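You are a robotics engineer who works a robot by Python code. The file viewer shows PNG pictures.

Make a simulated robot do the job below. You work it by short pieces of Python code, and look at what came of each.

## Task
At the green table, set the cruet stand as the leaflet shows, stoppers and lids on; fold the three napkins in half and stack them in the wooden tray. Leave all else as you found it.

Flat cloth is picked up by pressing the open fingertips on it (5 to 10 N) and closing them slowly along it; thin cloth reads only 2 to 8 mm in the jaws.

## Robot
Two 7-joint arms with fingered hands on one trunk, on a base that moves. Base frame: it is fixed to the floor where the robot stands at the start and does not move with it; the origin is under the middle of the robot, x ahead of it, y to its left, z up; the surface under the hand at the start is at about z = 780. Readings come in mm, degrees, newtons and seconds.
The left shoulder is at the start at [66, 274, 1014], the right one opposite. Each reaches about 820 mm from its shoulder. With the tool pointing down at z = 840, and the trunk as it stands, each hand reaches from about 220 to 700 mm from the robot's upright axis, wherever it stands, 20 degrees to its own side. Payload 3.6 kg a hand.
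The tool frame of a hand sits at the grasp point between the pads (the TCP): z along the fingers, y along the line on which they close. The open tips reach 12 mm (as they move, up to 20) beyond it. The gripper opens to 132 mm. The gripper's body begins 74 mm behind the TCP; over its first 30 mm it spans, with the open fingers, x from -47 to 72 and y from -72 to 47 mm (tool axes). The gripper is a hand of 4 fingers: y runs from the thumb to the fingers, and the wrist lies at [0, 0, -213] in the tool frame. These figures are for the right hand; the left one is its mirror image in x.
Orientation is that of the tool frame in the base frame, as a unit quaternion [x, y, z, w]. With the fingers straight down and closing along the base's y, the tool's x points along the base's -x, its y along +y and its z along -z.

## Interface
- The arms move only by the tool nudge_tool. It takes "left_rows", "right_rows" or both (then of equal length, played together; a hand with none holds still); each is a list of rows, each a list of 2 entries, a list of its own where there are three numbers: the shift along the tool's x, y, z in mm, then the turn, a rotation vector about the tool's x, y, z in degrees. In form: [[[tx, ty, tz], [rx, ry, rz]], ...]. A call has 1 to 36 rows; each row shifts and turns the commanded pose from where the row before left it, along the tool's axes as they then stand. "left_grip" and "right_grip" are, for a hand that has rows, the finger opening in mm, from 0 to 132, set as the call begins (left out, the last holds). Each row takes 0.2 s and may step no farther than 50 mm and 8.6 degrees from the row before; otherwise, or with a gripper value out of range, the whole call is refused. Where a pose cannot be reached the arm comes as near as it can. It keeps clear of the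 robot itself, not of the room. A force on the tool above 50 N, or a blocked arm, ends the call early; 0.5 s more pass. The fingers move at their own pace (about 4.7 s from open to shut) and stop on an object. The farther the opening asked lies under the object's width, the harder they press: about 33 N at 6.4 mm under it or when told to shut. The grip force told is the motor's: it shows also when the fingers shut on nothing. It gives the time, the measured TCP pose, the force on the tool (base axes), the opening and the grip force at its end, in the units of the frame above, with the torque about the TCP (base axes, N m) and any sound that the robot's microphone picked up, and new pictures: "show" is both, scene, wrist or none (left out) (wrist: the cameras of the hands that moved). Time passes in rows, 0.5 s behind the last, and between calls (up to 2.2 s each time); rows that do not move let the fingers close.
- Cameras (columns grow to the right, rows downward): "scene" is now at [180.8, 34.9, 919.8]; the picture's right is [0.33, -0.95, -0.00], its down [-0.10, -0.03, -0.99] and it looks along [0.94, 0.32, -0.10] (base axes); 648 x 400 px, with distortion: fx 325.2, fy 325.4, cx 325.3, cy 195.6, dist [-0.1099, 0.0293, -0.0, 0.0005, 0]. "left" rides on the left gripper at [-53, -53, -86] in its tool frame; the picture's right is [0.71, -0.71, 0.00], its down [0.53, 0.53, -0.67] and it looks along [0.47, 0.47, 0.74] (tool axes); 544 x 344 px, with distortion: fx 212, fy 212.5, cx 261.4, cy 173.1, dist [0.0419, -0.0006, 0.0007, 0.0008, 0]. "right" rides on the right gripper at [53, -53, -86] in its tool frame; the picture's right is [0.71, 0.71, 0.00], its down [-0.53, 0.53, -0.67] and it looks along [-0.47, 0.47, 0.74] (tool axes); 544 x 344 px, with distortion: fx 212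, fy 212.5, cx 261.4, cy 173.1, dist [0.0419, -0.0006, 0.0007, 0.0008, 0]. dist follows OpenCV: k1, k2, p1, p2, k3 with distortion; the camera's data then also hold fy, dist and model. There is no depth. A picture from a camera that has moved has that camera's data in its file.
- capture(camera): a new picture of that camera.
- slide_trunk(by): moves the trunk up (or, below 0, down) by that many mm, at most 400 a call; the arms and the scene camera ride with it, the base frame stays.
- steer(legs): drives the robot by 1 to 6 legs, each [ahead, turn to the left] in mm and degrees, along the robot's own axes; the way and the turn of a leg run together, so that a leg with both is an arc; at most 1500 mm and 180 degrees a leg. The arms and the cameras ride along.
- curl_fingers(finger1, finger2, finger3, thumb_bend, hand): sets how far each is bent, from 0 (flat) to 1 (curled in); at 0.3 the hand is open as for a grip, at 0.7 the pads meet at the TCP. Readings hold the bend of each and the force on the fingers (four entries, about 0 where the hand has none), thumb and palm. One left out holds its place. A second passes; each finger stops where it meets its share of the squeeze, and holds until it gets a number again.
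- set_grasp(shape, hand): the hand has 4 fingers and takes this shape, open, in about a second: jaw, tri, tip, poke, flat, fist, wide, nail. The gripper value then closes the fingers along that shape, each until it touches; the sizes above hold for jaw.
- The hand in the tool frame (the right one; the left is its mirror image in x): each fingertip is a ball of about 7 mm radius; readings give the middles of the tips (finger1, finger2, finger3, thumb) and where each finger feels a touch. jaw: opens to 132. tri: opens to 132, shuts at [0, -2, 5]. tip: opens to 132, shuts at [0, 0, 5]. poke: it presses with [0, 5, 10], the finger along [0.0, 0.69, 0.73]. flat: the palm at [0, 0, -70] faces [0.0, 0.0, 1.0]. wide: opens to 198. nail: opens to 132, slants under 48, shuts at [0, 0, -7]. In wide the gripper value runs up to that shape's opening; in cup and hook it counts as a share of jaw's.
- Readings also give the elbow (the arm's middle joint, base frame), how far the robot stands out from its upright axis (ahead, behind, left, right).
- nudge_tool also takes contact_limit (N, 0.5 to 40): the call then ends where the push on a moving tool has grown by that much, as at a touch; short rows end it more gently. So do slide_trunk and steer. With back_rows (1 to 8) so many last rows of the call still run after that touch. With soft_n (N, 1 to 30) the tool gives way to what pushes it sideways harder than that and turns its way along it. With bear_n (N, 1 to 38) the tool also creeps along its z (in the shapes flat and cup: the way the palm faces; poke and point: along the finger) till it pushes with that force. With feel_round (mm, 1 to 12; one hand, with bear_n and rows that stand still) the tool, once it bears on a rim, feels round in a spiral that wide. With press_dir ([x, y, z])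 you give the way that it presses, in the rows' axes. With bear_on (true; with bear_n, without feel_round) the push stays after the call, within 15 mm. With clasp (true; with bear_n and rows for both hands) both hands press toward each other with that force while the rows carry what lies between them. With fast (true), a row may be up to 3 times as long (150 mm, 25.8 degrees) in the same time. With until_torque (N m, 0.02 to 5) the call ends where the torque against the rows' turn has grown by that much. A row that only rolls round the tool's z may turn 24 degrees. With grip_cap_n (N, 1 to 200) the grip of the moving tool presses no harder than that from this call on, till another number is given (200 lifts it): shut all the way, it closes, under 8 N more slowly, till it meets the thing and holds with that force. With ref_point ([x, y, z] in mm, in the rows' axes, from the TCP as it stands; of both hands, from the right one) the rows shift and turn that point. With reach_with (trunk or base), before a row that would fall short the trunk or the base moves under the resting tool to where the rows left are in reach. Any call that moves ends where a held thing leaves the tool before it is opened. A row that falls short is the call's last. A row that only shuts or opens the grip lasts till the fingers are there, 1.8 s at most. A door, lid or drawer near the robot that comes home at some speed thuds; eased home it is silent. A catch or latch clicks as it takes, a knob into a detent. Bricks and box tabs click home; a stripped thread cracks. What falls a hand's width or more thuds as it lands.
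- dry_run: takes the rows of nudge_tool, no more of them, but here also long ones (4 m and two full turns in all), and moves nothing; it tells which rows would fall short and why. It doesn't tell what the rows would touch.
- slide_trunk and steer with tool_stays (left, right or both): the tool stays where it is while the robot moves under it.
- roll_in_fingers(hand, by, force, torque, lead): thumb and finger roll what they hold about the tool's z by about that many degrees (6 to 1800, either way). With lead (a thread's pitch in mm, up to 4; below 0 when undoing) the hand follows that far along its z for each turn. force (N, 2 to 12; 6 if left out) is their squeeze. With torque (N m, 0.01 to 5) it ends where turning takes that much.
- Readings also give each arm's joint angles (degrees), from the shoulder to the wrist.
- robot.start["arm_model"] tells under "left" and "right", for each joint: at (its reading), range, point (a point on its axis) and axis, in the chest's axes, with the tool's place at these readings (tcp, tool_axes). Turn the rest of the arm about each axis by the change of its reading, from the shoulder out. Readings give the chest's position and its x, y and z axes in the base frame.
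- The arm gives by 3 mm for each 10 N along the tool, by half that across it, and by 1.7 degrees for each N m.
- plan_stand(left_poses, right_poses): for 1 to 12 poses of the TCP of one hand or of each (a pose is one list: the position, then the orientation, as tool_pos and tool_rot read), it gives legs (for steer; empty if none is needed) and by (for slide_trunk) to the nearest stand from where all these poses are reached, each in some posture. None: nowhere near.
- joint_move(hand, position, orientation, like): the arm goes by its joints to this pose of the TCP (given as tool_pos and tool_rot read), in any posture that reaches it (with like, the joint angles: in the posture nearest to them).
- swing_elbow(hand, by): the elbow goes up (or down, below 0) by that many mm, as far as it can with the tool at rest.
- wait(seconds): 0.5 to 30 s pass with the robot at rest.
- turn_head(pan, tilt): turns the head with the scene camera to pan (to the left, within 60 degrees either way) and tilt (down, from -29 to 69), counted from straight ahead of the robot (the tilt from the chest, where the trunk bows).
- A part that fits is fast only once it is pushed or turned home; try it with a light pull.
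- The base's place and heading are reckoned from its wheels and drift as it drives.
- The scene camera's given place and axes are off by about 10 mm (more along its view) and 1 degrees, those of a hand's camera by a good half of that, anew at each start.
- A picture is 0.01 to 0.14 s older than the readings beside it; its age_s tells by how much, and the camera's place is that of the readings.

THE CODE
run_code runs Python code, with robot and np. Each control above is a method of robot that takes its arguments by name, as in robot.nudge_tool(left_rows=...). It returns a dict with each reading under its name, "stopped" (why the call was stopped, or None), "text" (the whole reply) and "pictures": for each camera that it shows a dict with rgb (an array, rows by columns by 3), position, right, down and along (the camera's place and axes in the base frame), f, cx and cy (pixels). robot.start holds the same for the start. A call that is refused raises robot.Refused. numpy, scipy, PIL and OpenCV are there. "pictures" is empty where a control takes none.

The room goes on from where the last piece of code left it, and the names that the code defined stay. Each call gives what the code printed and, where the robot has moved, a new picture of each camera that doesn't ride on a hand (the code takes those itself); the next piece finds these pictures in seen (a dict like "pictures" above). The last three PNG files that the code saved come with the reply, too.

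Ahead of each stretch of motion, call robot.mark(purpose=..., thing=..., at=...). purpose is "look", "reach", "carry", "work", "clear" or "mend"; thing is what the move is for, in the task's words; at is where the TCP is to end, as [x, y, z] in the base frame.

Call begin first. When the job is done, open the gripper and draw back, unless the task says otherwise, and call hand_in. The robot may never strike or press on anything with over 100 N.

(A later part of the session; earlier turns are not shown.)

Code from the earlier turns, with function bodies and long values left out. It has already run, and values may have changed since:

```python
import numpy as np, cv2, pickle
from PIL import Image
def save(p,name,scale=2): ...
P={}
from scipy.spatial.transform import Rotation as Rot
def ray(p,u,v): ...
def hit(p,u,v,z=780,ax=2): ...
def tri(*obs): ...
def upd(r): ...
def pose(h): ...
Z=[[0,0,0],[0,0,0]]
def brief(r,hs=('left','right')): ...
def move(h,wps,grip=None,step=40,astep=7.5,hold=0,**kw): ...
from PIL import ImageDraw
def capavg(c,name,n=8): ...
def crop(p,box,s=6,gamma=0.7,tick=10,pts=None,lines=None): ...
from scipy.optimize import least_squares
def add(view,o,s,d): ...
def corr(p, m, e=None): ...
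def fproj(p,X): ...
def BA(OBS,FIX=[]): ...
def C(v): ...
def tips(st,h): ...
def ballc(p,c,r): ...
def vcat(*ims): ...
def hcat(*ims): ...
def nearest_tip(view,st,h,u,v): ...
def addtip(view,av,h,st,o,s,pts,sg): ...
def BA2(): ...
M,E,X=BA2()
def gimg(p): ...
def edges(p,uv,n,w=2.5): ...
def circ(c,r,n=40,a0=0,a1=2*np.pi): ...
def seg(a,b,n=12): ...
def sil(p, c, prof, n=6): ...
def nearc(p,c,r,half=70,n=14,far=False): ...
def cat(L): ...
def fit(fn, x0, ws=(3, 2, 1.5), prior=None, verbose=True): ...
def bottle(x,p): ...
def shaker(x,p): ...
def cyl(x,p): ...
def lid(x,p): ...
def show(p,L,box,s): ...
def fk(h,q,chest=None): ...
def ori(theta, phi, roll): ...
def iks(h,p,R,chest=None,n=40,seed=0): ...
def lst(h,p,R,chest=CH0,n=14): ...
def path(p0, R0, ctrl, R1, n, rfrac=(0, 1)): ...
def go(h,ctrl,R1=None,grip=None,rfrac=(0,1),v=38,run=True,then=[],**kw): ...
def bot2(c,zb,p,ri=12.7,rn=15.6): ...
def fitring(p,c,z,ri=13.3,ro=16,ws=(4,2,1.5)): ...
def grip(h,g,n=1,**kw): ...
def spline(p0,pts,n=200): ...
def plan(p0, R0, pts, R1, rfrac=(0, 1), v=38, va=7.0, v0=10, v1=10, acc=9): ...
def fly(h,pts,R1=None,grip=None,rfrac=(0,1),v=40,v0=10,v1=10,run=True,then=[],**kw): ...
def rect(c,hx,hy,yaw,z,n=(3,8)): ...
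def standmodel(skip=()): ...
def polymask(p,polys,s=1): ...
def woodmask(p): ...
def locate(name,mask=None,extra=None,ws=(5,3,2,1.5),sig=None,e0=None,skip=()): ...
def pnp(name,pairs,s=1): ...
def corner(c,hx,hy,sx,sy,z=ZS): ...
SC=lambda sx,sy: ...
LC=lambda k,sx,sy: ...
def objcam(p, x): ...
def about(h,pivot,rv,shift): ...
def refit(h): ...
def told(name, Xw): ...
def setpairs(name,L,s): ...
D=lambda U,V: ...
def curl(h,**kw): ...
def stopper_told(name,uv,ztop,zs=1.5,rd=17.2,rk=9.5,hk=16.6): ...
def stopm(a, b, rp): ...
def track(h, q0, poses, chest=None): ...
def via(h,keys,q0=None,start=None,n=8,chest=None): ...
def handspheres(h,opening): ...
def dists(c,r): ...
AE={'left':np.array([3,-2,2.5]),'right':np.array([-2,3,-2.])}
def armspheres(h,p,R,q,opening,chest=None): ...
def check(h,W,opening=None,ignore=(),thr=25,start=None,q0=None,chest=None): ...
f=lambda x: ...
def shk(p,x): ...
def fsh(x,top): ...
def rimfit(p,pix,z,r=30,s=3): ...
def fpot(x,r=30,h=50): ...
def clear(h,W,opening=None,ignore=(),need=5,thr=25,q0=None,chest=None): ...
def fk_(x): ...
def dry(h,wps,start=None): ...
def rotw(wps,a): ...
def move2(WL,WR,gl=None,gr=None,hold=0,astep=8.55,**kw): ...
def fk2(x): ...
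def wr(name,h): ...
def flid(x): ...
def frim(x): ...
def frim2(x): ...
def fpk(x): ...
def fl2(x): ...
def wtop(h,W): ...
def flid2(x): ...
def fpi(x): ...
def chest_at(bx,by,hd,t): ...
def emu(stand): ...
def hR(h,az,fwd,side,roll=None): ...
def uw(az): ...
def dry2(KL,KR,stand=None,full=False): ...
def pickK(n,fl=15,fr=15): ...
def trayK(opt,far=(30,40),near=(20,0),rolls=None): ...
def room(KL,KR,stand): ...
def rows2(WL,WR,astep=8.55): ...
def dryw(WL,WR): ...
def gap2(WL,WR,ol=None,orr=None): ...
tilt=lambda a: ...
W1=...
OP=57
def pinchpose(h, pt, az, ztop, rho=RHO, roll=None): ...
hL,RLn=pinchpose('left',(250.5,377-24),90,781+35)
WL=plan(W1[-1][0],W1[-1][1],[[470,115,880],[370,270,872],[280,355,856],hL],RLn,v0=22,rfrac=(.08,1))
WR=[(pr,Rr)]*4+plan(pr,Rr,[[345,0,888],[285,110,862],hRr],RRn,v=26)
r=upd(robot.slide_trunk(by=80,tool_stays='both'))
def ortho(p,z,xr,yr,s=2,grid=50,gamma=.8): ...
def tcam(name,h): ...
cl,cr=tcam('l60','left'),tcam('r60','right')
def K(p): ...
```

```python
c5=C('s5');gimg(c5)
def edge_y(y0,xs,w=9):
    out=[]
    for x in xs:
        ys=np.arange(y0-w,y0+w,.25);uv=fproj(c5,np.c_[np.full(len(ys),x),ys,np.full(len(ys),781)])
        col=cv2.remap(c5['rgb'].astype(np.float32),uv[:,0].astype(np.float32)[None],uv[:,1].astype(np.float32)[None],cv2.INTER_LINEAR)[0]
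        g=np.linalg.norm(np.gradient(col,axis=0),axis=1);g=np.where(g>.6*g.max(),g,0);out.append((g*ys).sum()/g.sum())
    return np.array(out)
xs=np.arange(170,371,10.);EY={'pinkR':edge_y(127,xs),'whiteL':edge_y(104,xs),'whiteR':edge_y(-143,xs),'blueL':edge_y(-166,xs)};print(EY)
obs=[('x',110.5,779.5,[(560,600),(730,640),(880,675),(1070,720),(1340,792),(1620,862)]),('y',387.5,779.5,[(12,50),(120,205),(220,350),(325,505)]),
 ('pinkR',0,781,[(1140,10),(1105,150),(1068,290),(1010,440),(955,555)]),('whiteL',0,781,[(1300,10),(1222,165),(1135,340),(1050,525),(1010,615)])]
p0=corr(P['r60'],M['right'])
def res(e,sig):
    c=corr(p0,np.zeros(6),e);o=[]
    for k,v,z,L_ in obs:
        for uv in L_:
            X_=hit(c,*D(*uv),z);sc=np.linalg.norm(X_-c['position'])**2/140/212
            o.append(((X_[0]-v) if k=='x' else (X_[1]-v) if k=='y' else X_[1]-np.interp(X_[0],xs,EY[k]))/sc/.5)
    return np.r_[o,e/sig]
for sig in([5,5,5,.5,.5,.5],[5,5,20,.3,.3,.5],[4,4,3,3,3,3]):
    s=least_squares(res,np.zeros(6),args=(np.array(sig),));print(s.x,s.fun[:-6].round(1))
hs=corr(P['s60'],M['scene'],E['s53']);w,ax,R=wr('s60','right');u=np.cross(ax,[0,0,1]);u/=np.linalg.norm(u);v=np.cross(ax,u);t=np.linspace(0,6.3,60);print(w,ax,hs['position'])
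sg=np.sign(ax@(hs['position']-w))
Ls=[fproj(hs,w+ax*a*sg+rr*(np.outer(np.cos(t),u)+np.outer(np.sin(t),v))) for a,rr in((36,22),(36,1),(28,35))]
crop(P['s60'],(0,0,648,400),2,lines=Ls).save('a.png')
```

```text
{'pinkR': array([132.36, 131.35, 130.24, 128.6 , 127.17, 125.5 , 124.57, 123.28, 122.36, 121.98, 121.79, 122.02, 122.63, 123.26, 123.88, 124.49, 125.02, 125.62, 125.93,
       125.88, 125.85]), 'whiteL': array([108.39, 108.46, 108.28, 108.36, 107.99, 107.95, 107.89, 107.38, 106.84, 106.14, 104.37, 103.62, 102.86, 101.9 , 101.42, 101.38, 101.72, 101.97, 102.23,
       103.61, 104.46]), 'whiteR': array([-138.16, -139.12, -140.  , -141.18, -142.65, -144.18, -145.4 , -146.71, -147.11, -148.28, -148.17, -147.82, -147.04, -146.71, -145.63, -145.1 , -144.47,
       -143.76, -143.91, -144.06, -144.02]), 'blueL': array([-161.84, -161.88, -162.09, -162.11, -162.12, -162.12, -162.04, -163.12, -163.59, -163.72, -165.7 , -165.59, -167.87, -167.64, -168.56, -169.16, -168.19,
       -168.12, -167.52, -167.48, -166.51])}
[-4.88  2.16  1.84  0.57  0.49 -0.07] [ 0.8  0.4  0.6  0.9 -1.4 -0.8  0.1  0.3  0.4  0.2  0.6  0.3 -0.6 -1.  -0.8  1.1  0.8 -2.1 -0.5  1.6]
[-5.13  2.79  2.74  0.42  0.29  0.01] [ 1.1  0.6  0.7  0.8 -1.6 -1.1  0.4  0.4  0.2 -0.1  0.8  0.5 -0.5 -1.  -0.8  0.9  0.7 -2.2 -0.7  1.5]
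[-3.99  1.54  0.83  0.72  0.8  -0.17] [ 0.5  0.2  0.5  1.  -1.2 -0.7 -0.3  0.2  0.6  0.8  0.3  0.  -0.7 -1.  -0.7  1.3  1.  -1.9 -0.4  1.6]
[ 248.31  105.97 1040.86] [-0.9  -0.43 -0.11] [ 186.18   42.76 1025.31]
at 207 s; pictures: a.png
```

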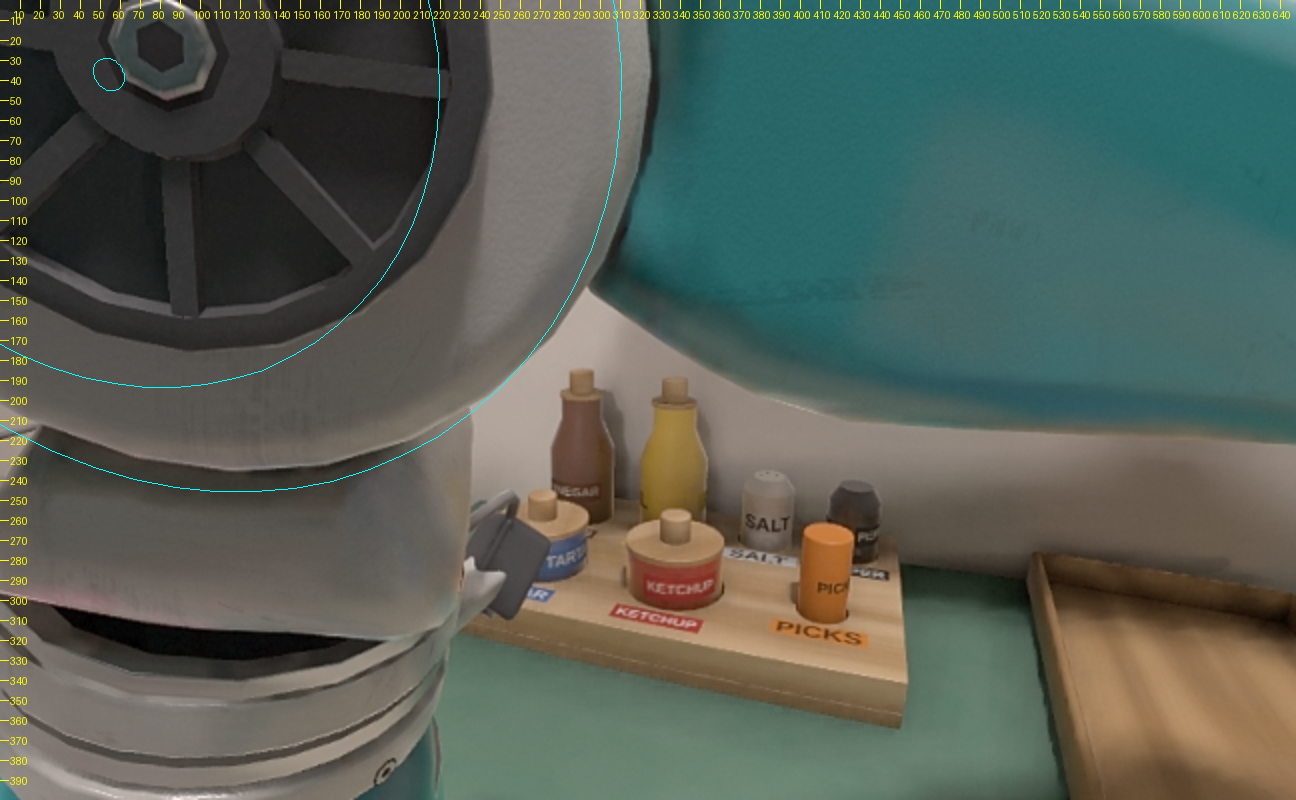

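```python
AE['right']=np.array([-5,2.5,1.5])
tL,RLn=pinchpose('left',(249.5,352.5),90,781);tR,RRn=pinchpose('right',(249,137),90,781);print(tL,tR)
WL=[(tL+[0,0,14],RLn,12),(tL+[0,0,3],RLn,6)];WR=[(tR+[0,0,14],RRn,14),(tR+[0,0,3],RRn,6)]
robot.mark(purpose='reach',thing='pink napkin',at=list(tL))
r=move2(WL,WR)
r=upd(robot.nudge_tool(left_rows=[Z]*5,right_rows=[Z]*5,bear_n=8));brief(r);print(r['left_fingertips'],r['right_fingertips'],r['left_touch'],r['right_touch'])
capavg('left','l61',4);capavg('right','r61',4);hcat(crop(P['l61'],(130,40,400,290),3),crop(P['r61'],(130,40,400,290),3)).save('a.png')
```

```text
[246.2  376.45 796.83] [254.   157.45 798.83]
t 208.6 stopped None
left [245.6, 376.1, 799.5] [-0.38, 0.916, 0.118, 0.051] F [0.6, 1.1, 0.3] T [-0.17, 0.1, 0.04] open 56.4 g 0.1 ff [0.0, 0.1, 0.0, 0.0, 0.1, 0.1] q [39.6, 71.1, -53.0, 138.1, -118.1, 101.0, 17.2] elb [88.0, 563.8, 1028.0]
right [253.6, 157.1, 802.1] [0.916, -0.38, -0.052, -0.12] F [0.6, -0.2, 0.4] T [0.01, 0.07, 0.04] open 58.0 g 0.0 ff [0.0, 0.0, 0.0, 0.0, 0.1, 0.0] q [76.8, 6.1, -78.3, 102.5, 63.9, -78.1, -104.8] elb [370.9, -163.1, 1011.9]
["left joints allow a turn about the tool's z of: [200.0, -160.0]", "right joints allow a turn about the tool's z of: [160.0, -70.0]"]
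t 209.9 stopped None
left [246.0, 377.0, 796.9] [-0.38, 0.916, 0.119, 0.05] F [-0.1, -0.1, 9.2] T [-0.34, 0.19, 0.05] open 57.0 g 0.1 ff [0.0, 0.0, 2.2, 0.0, 0.9, 0.0] q [39.3, 71.1, -53.2, 137.4, -118.4, 100.5, 16.6] elb [86.9, 564.2, 1027.0]
right [253.7, 158.3, 799.4] [0.916, -0.379, -0.047, -0.119] F [0.7, -3.1, 9.7] T [-0.23, -0.06, -0.01] open 58.0 g 0.0 ff [0.8, 0.6, 0.1, 0.1, 0.0, 0.0] q [77.0, 5.5, -78.7, 101.5, 63.8, -78.1, -105.1] elb [370.1, -159.9, 1012.0]
["left joints allow a turn about the tool's z of: [200.0, -160.0]", "right joints allow a turn about the tool's z of: [160.0, -70.0]"]
[[-34.7, 0.0, 6.0], [0.5, 36.0, 6.4], [34.7, 1.0, 5.4], [-0.3, -35.6, 5.5]] [[34.7, 0.3, 5.8], [0.2, 35.1, 5.4], [-35.1, 0.4, 4.1], [0.2, -34.9, 5.5]] [None, None, [35.1, -3.4, 12.5], [4.8, -37.9, 12.5]] [[35.0, 3.2, 11.6], [3.7, 34.8, 13.3], None, None]
at 210 s; pictures: scene, a.png
```

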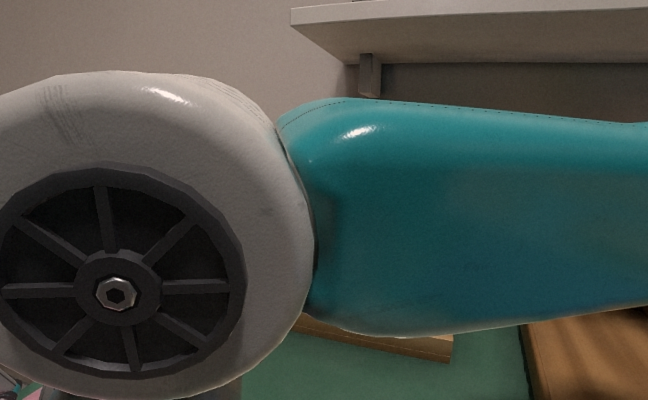

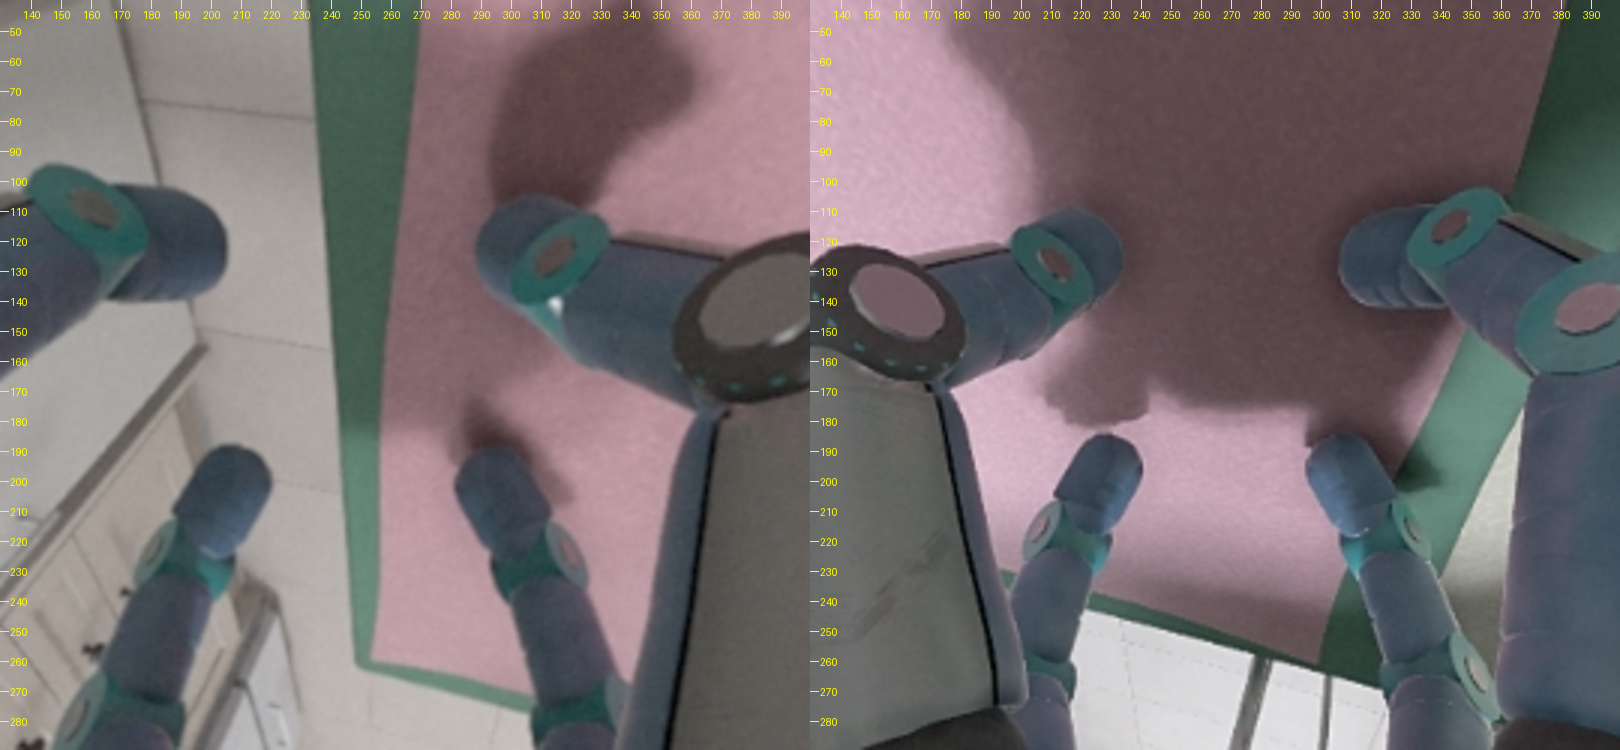

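```python
def closerows(h,n=8,d=2.0,z=3):
    v=pose(h)[1].inv().apply([0,0,-1]);v[2]=0;v=v/np.linalg.norm(v)*d
    return [[[round(float(v[0]),3),round(float(v[1]),3),0],[0,0,0]]]*n+[Z]*z
print(closerows('left')[0],closerows('right')[0])
robot.mark(purpose='work',thing='pink napkin',at=list(tL+[0,-15,-4]))
r=upd(robot.nudge_tool(left_rows=closerows('left'),right_rows=closerows('right'),left_grip=0,right_grip=0,bear_n=8,grip_cap_n=20));brief(r);print(r['left_fingertips'],r['right_fingertips'],r['left_touch'],r['right_touch'])
capavg('left','l62',4);capavg('right','r62',4);hcat(crop(P['l62'],(130,40,400,290),3),crop(P['r62'],(130,40,400,290),3)).save('a.png')
vcat(Image.fromarray(P['l62']['rgb']).resize((1088,688)),Image.fromarray(P['r62']['rgb']).resize((1088,688))).save('b.png')
```

```text
[[1.422, -1.406, 0], [0, 0, 0]] [[1.39, 1.438, 0], [0, 0, 0]]
t 212.6 stopped None
left [245.6, 360.2, 793.4] [-0.379, 0.916, 0.119, 0.052] F [0.1, -2.9, 6.6] T [-0.19, 0.08, 0.02] open 0.0 g 17.7 ff [0.1, 0.0, 0.0, 0.0, 0.0, 0.0] q [40.2, 67.6, -54.6, 137.9, -119.6, 103.0, 19.4] elb [99.0, 556.2, 1014.0]
right [252.2, 142.4, 797.1] [0.917, -0.378, -0.049, -0.122] F [-1.5, -5.3, 14.4] T [-0.17, 0.04, 0.06] open 0.0 g 7.4 ff [0.0, 5.2, 0.0, 0.0, 0.1, 0.0] q [75.9, 8.1, -79.3, 105.4, 62.9, -77.9, -104.0] elb [374.0, -174.0, 1009.1]
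["left joints allow a turn about the tool's z of: [200.0, -160.0]", "right joints allow a turn about the tool's z of: [170.0, -80.0]"]
Traceback (most recent call last):
  File "code135", line 6, in <module>
    r=upd(robot.nudge_tool(left_rows=closerows('left'),right_rows=closerows('right'),left_grip=0,right_grip=0,bear_n=8,grip_cap_n=20));brief(r);print(r['left_fingertips'],r['right_fingertips'],r['left_touch'],r['right_touch'])
                                                                                                                                                                                                 ~^^^^^^^^^^^^^^
KeyError: 'left_touch'
at 213 s; pictures: scene
```

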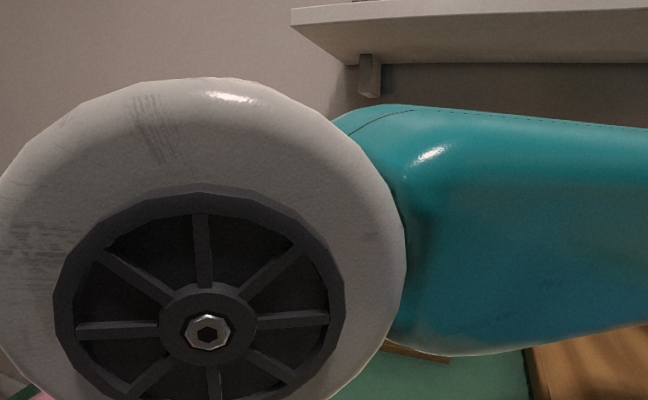

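```python
print(r['left_fingertips'],r['right_fingertips'],r.get('left_touch'),r.get('right_touch'),r['left_bend'],r['right_bend'])
capavg('left','l62',4);capavg('right','r62',4);hcat(crop(P['l62'],(160,60,370,270),4),crop(P['r62'],(160,60,370,270),4)).save('a.png')
vcat(Image.fromarray(P['l62']['rgb']).resize((1088,688)),Image.fromarray(P['r62']['rgb']).resize((1088,688))).save('b.png')
```

```text
[[-7.0, -0.3, 9.9], [0.1, 5.5, 10.4], [14.2, -0.5, 5.3], [0.4, -3.7, 7.2]] [[13.0, -0.4, 6.0], [0.8, 7.5, 8.4], [-7.2, -0.3, 8.9], [-0.2, -6.0, 7.0]] None [None, [3.4, 6.5, 15.2], None, None] [0.65, 0.66, 0.66, 0.7] [0.66, 0.68, 0.65, 0.7]
at 214 s; pictures: a.png, b.png
```

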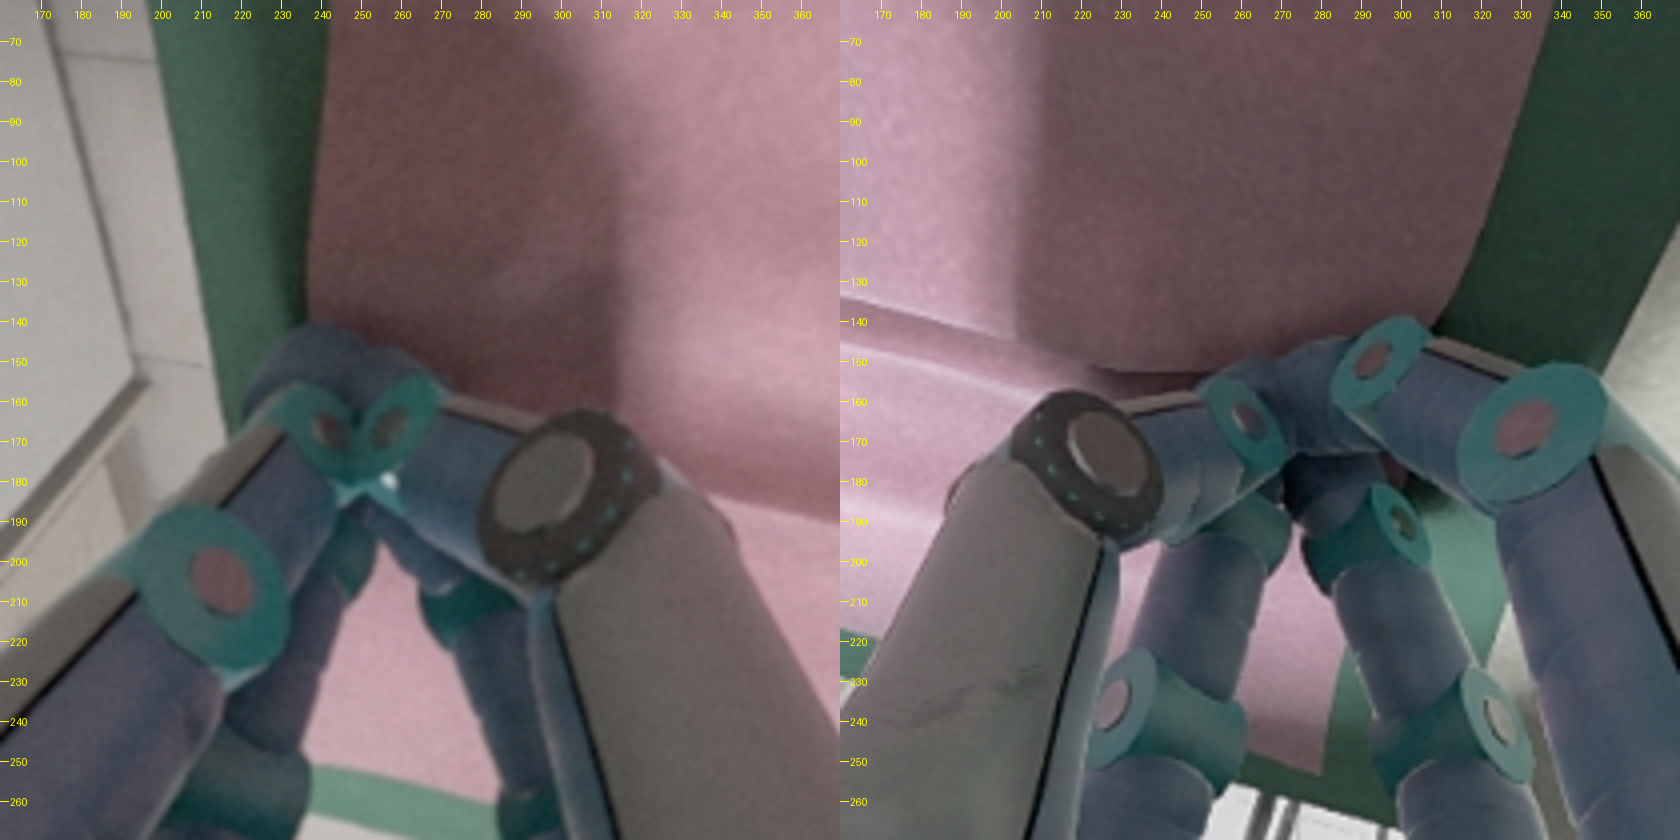

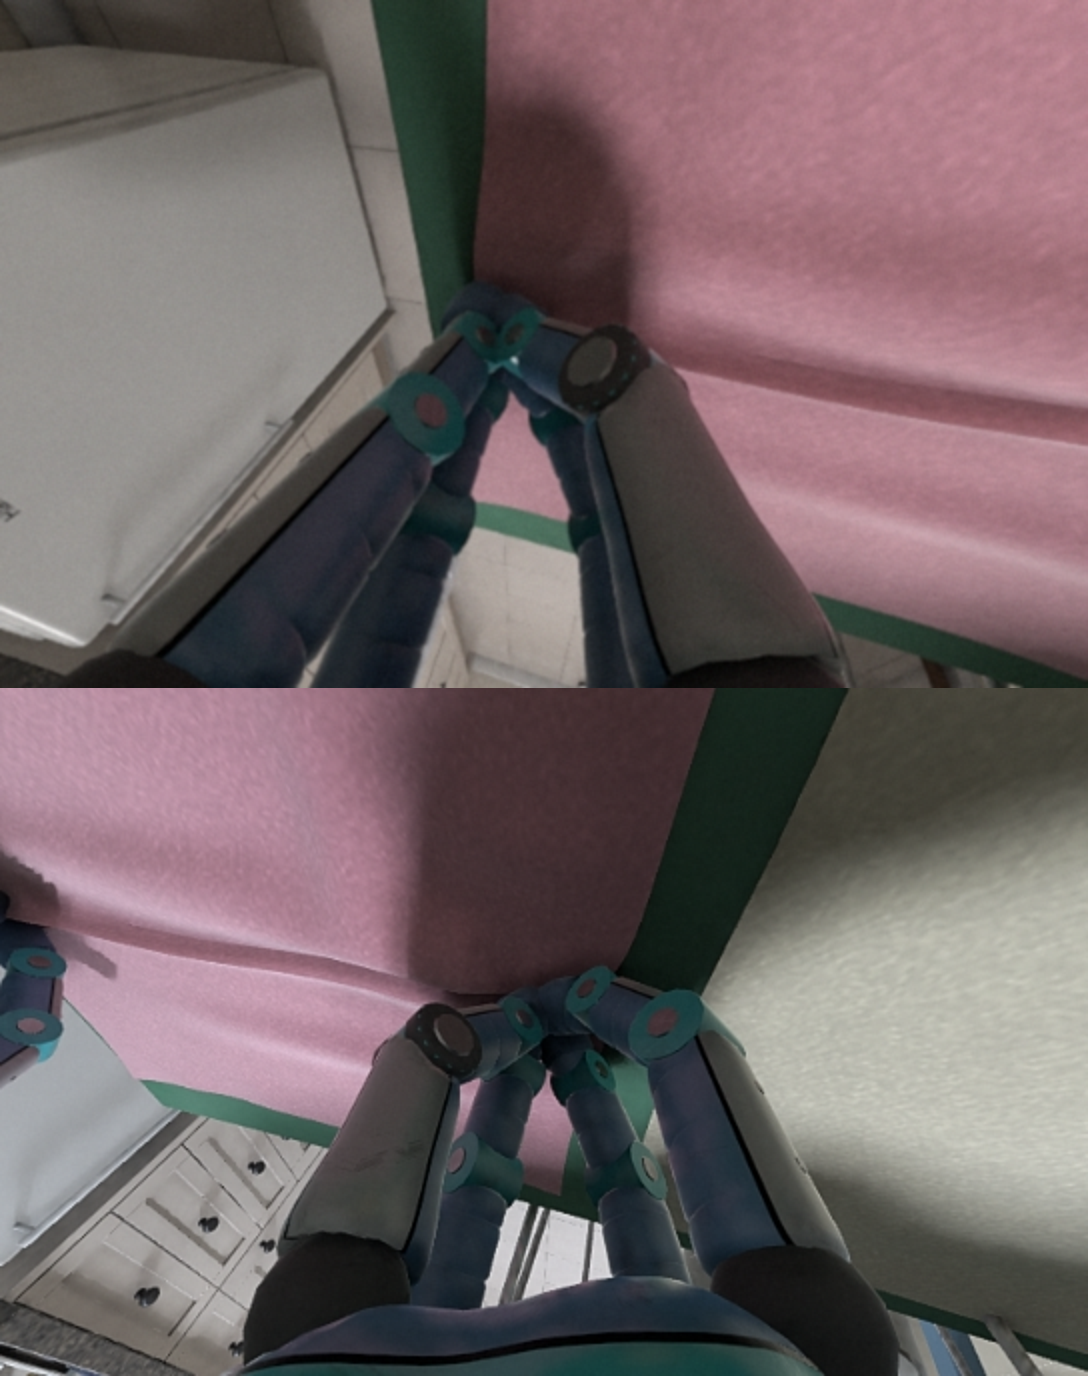

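```python
pl,Rl=pose('left');pr,Rr=pose('right')
robot.mark(purpose='work',thing='pink napkin',at=list(pl+[0,0,140]))
zs=[3,7,13,21,32]
r=move2([(pl+[0,-min(z,13)/13,z],Rl) for z in zs],[(pr+[0,min(z,13)/13,z],Rr) for z in zs]);print(r['left_fingertips'],r['right_fingertips'])
capavg('left','l63',4);capavg('right','r63',4)
vcat(Image.fromarray(P['l63']['rgb']).resize((1088,688)),Image.fromarray(P['r63']['rgb']).resize((1088,688))).save('b.png')
```

```text
t 215.7 stopped None
left [245.4, 361.7, 822.4] [-0.38, 0.916, 0.121, 0.051] F [0.8, 0.7, 0.2] T [-0.1, 0.13, 0.04] open 0.0 g 2.8 ff [0.1, 0.0, 0.0, 0.0, 0.0, 0.1] q [45.7, 70.5, -55.3, 140.1, -113.4, 103.2, 21.7] elb [106.8, 560.9, 1042.1]
right [253.6, 144.8, 823.3] [0.916, -0.379, -0.049, -0.12] F [0.7, -0.2, 0.2] T [0.01, 0.09, 0.04] open 0.8 g 2.8 ff [0.0, 0.1, 0.0, 0.0, 0.1, 0.1] q [78.2, 8.3, -76.6, 106.5, 65.7, -80.1, -103.3] elb [378.0, -170.9, 1025.1]
["left joints allow a turn about the tool's z of: [200.0, -150.0]", "right joints allow a turn about the tool's z of: [180.0, -70.0]"]
[[-8.0, 0.0, 6.9], [-0.2, 5.5, 6.1], [9.9, -0.1, 3.3], [0.0, -4.4, 4.6]] [[10.8, 0.2, 3.6], [0.3, 6.1, 6.5], [-7.8, -0.8, 6.6], [0.5, -3.9, 4.2]]
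at 216 s; pictures: scene, b.png
```

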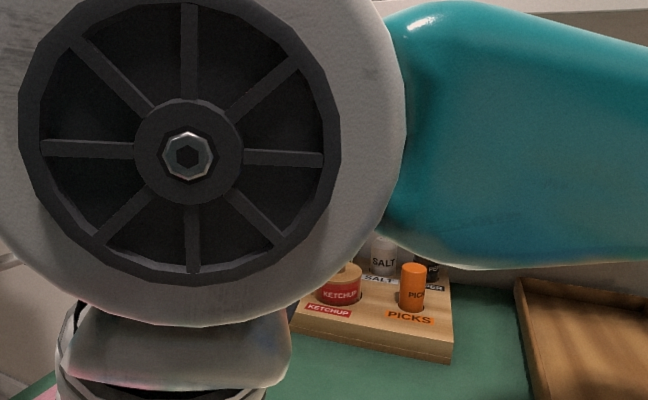

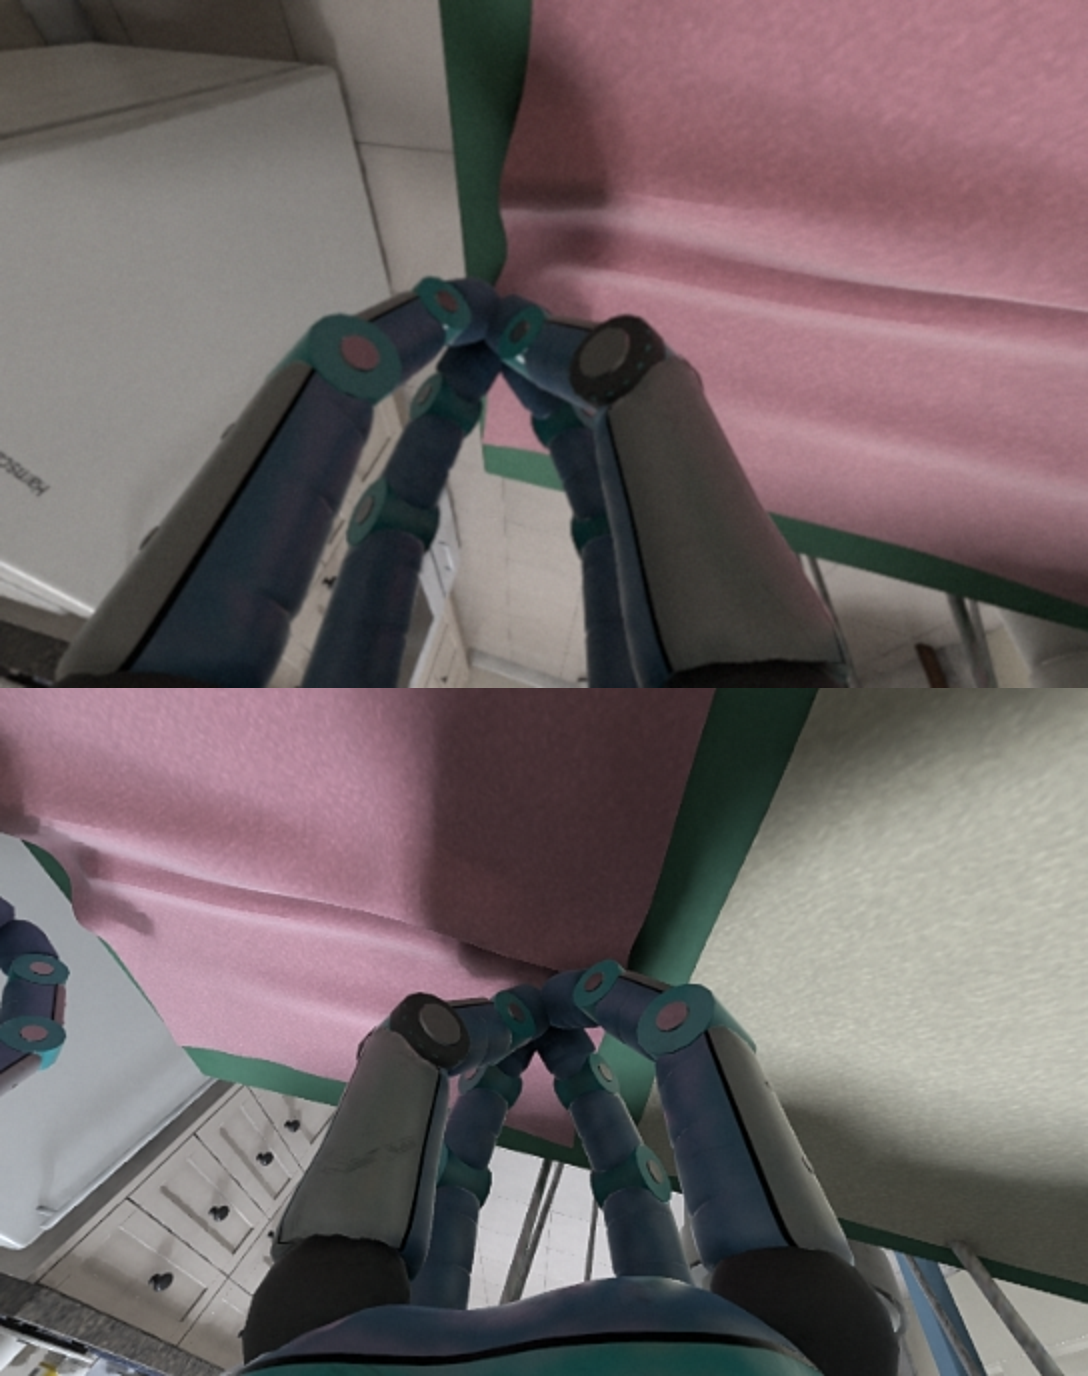

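```python
capavg('left','l63',8);capavg('right','r63',8)
ER=np.array([-4.9,2.2,1.8,.57,.49,-.07])
def tc(name):return corr(P[name],M['right'],ER) if name[0]=='r' else tcam(name,'left')
vcat(hcat(*[ortho(tc(n),781,(100,320),(200,400),2.5) for n in('l61','l62','l63')]),hcat(*[ortho(tc(n),781,(100,320),(90,290),2.5) for n in('r61','r62','r63')])).save('a.png')
crop(P['r63'],(150,70,380,250),7,gamma=.55).save('b.png');crop(P['r63'],(0,30,200,210),7,gamma=.9).save('c.png')
```

```text
at 216 s; pictures: a.png, b.png, c.png
```

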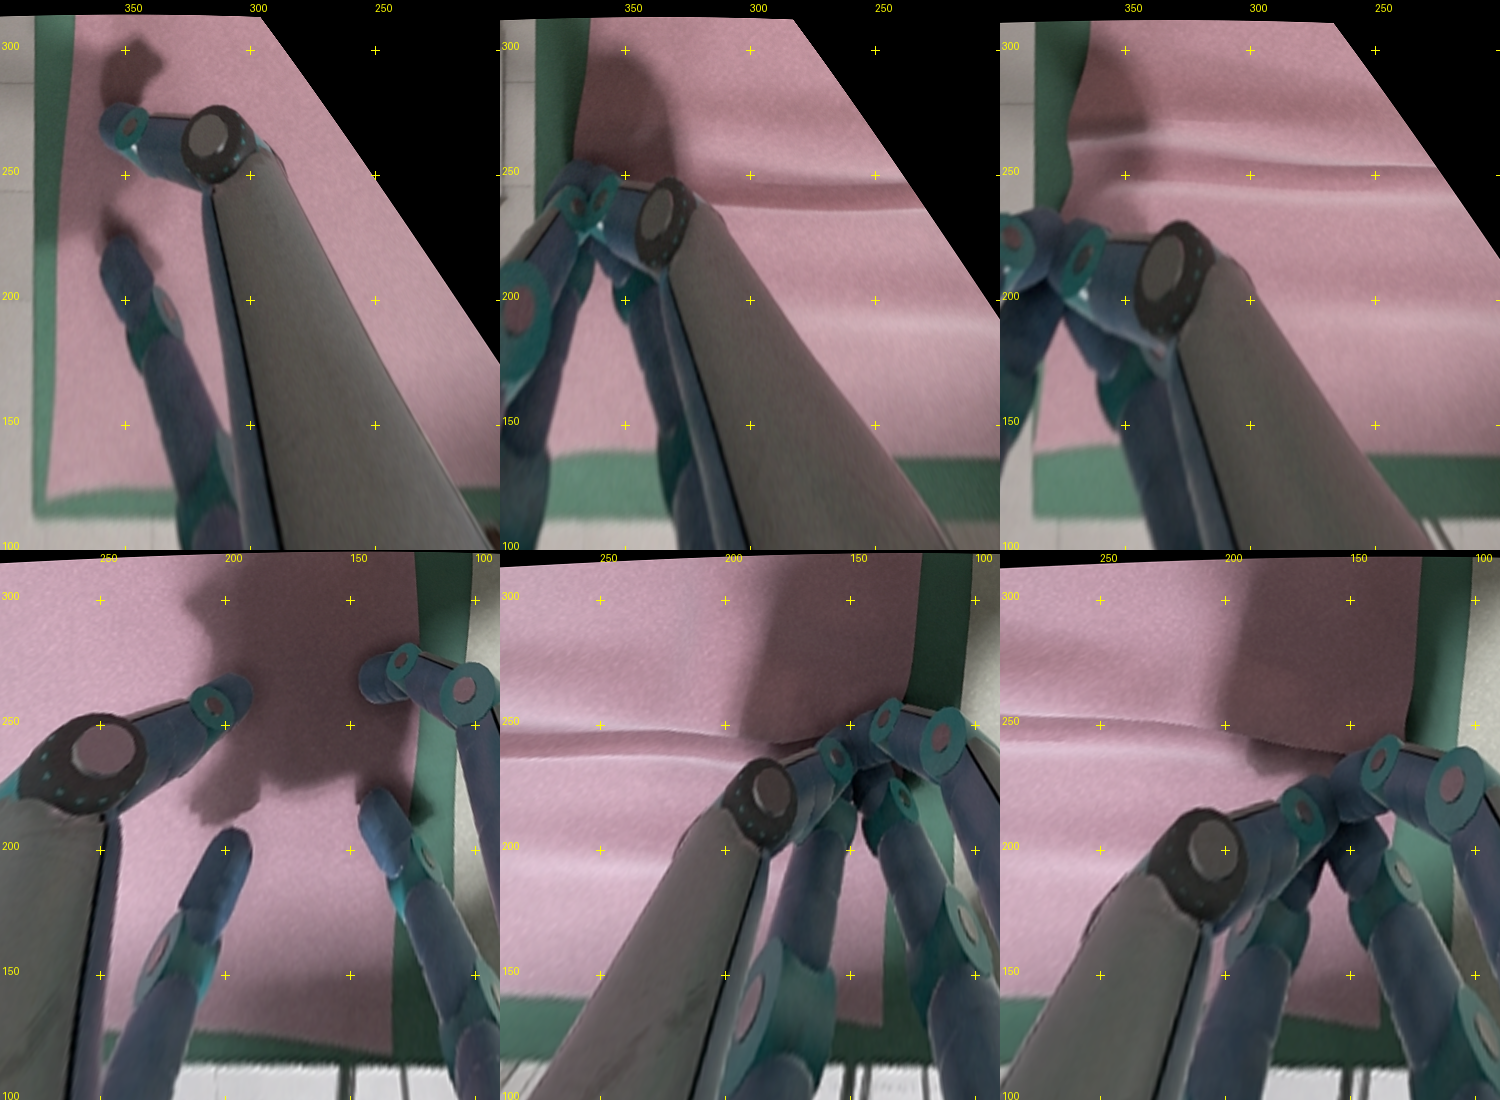

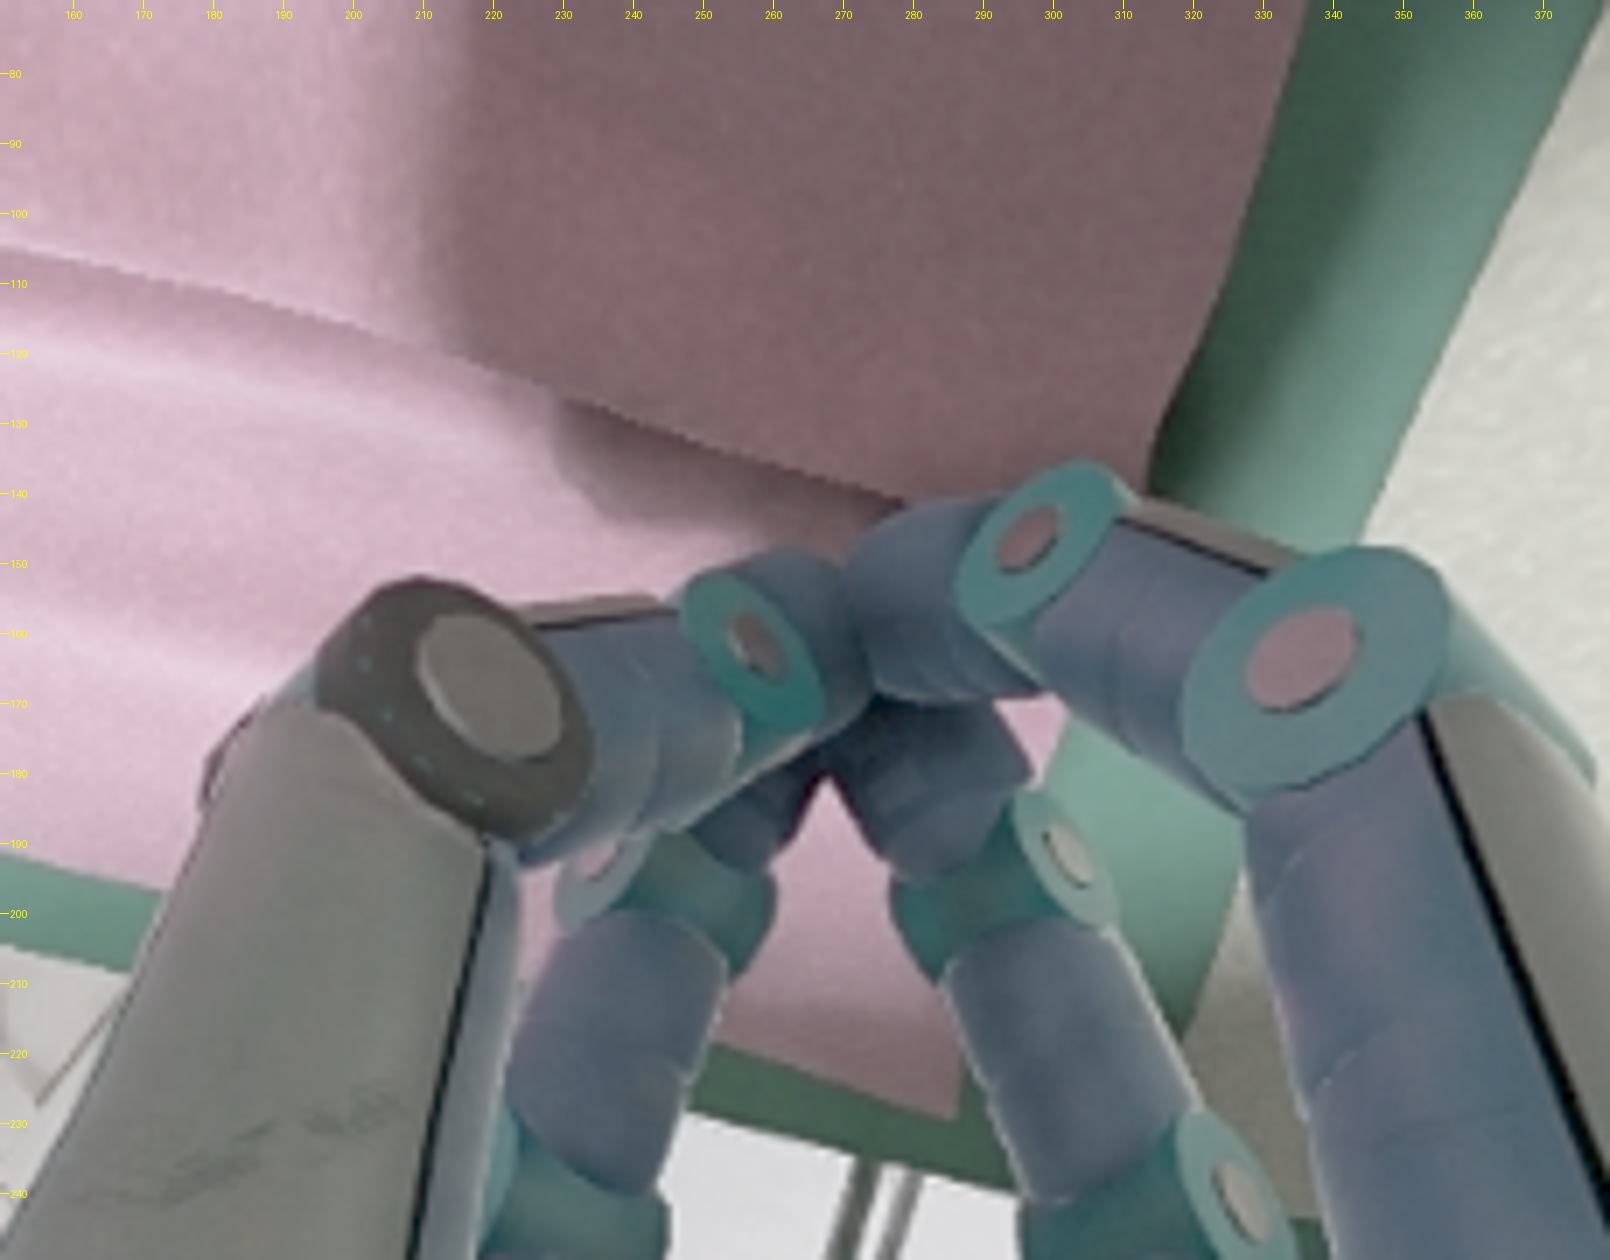

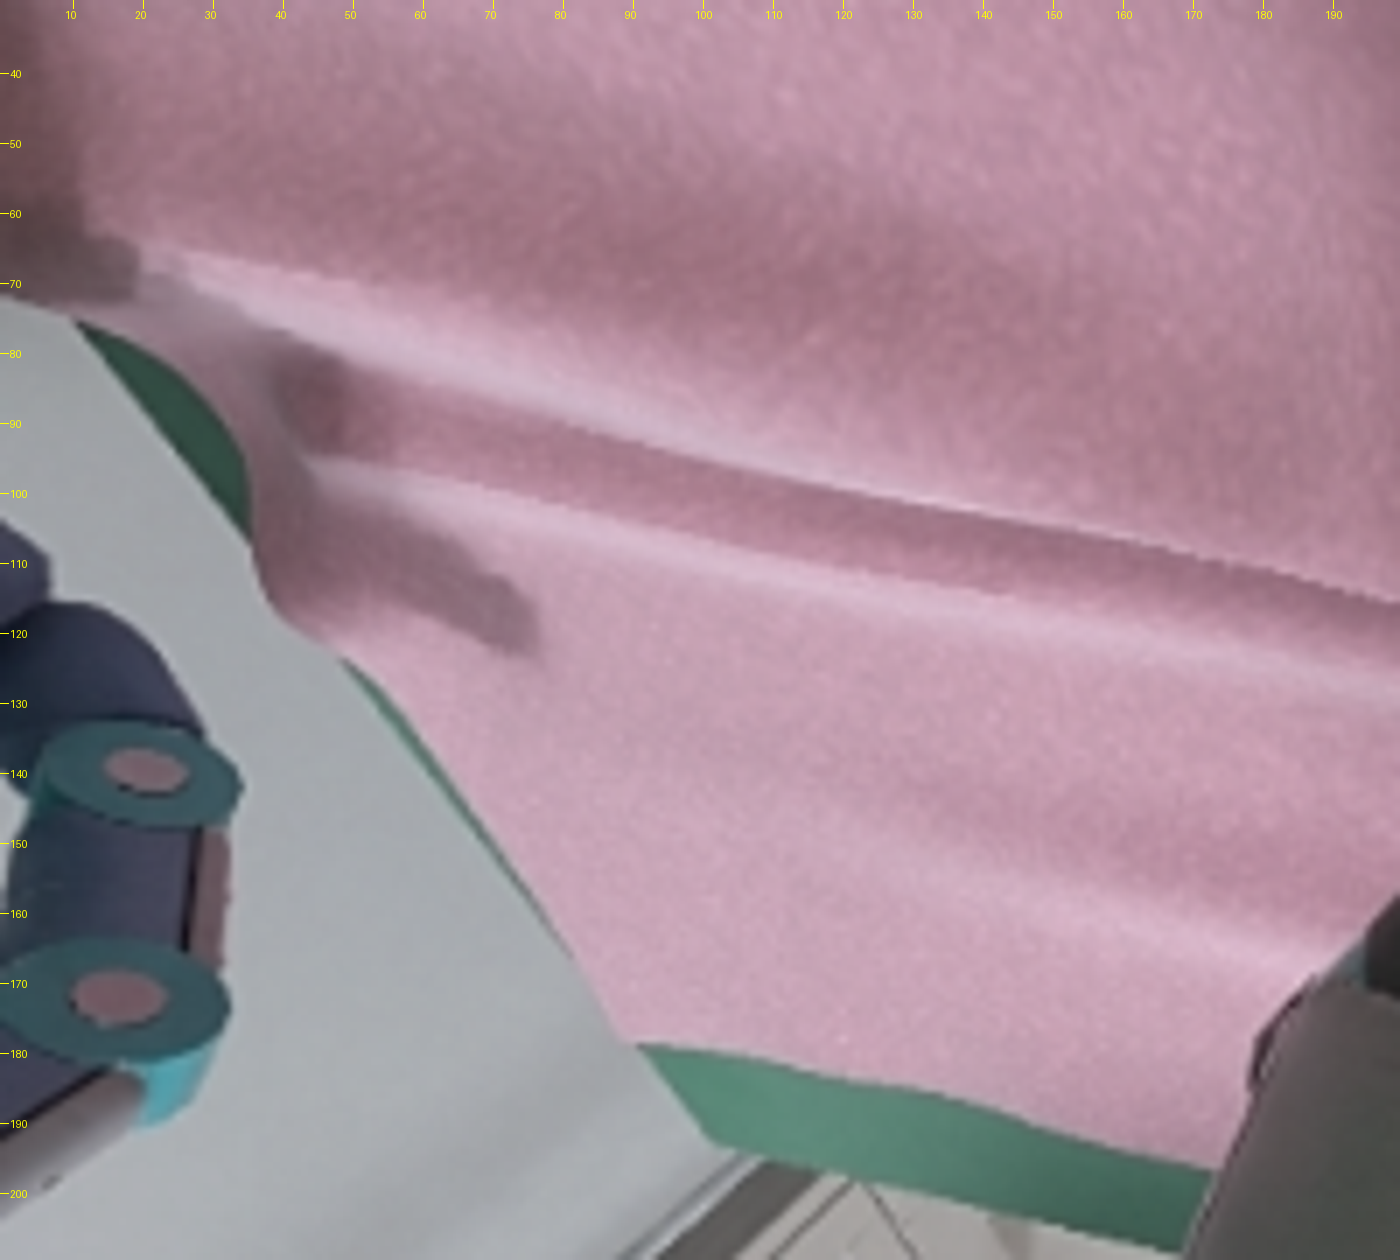

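```python
cr,cl=tc('r63'),tc('l63')
pe=[(0,500),(77,320),(180,375),(235,450),(250,530),(270,600),(342,660),(450,770),(570,955),(637,1042)]
for U,V in pe[1:]:
    u,v=(U+.5)/7-.5,30+(V+.5)/7-.5;o,d=ray(cr,u,v)
    print((U,V),[(o+d*(yy-o[1])/d[1]).round(0).tolist() for yy in(370,375)])
hcat(ortho(cr,781,(100,330),(300,440),4),ortho(cl,781,(100,330),(300,440),4)).save('a.png')
crop(P['l63'],(200,0,544,344),4,gamma=1.2).save('b.png')
print(cr['position'],cl['position'])
```

```text
(77, 320) [[264.0, 370.0, 787.0], [263.0, 375.0, 785.0]]
(180, 375) [[257.0, 370.0, 782.0], [255.0, 375.0, 780.0]]
(235, 450) [[248.0, 370.0, 783.0], [246.0, 375.0, 780.0]]
(250, 530) [[239.0, 370.0, 787.0], [238.0, 375.0, 784.0]]
(270, 600) [[232.0, 370.0, 790.0], [230.0, 375.0, 788.0]]
(342, 660) [[222.0, 370.0, 788.0], [220.0, 375.0, 785.0]]
(450, 770) [[203.0, 370.0, 786.0], [201.0, 375.0, 783.0]]
(570, 955) [[171.0, 370.0, 788.0], [167.0, 375.0, 786.0]]
(637, 1042) [[152.0, 370.0, 788.0], [148.0, 375.0, 786.0]]
[326.1  128.97 910.6 ] [318.55 333.77 899.9 ]
at 216 s; pictures: a.png, b.png
```

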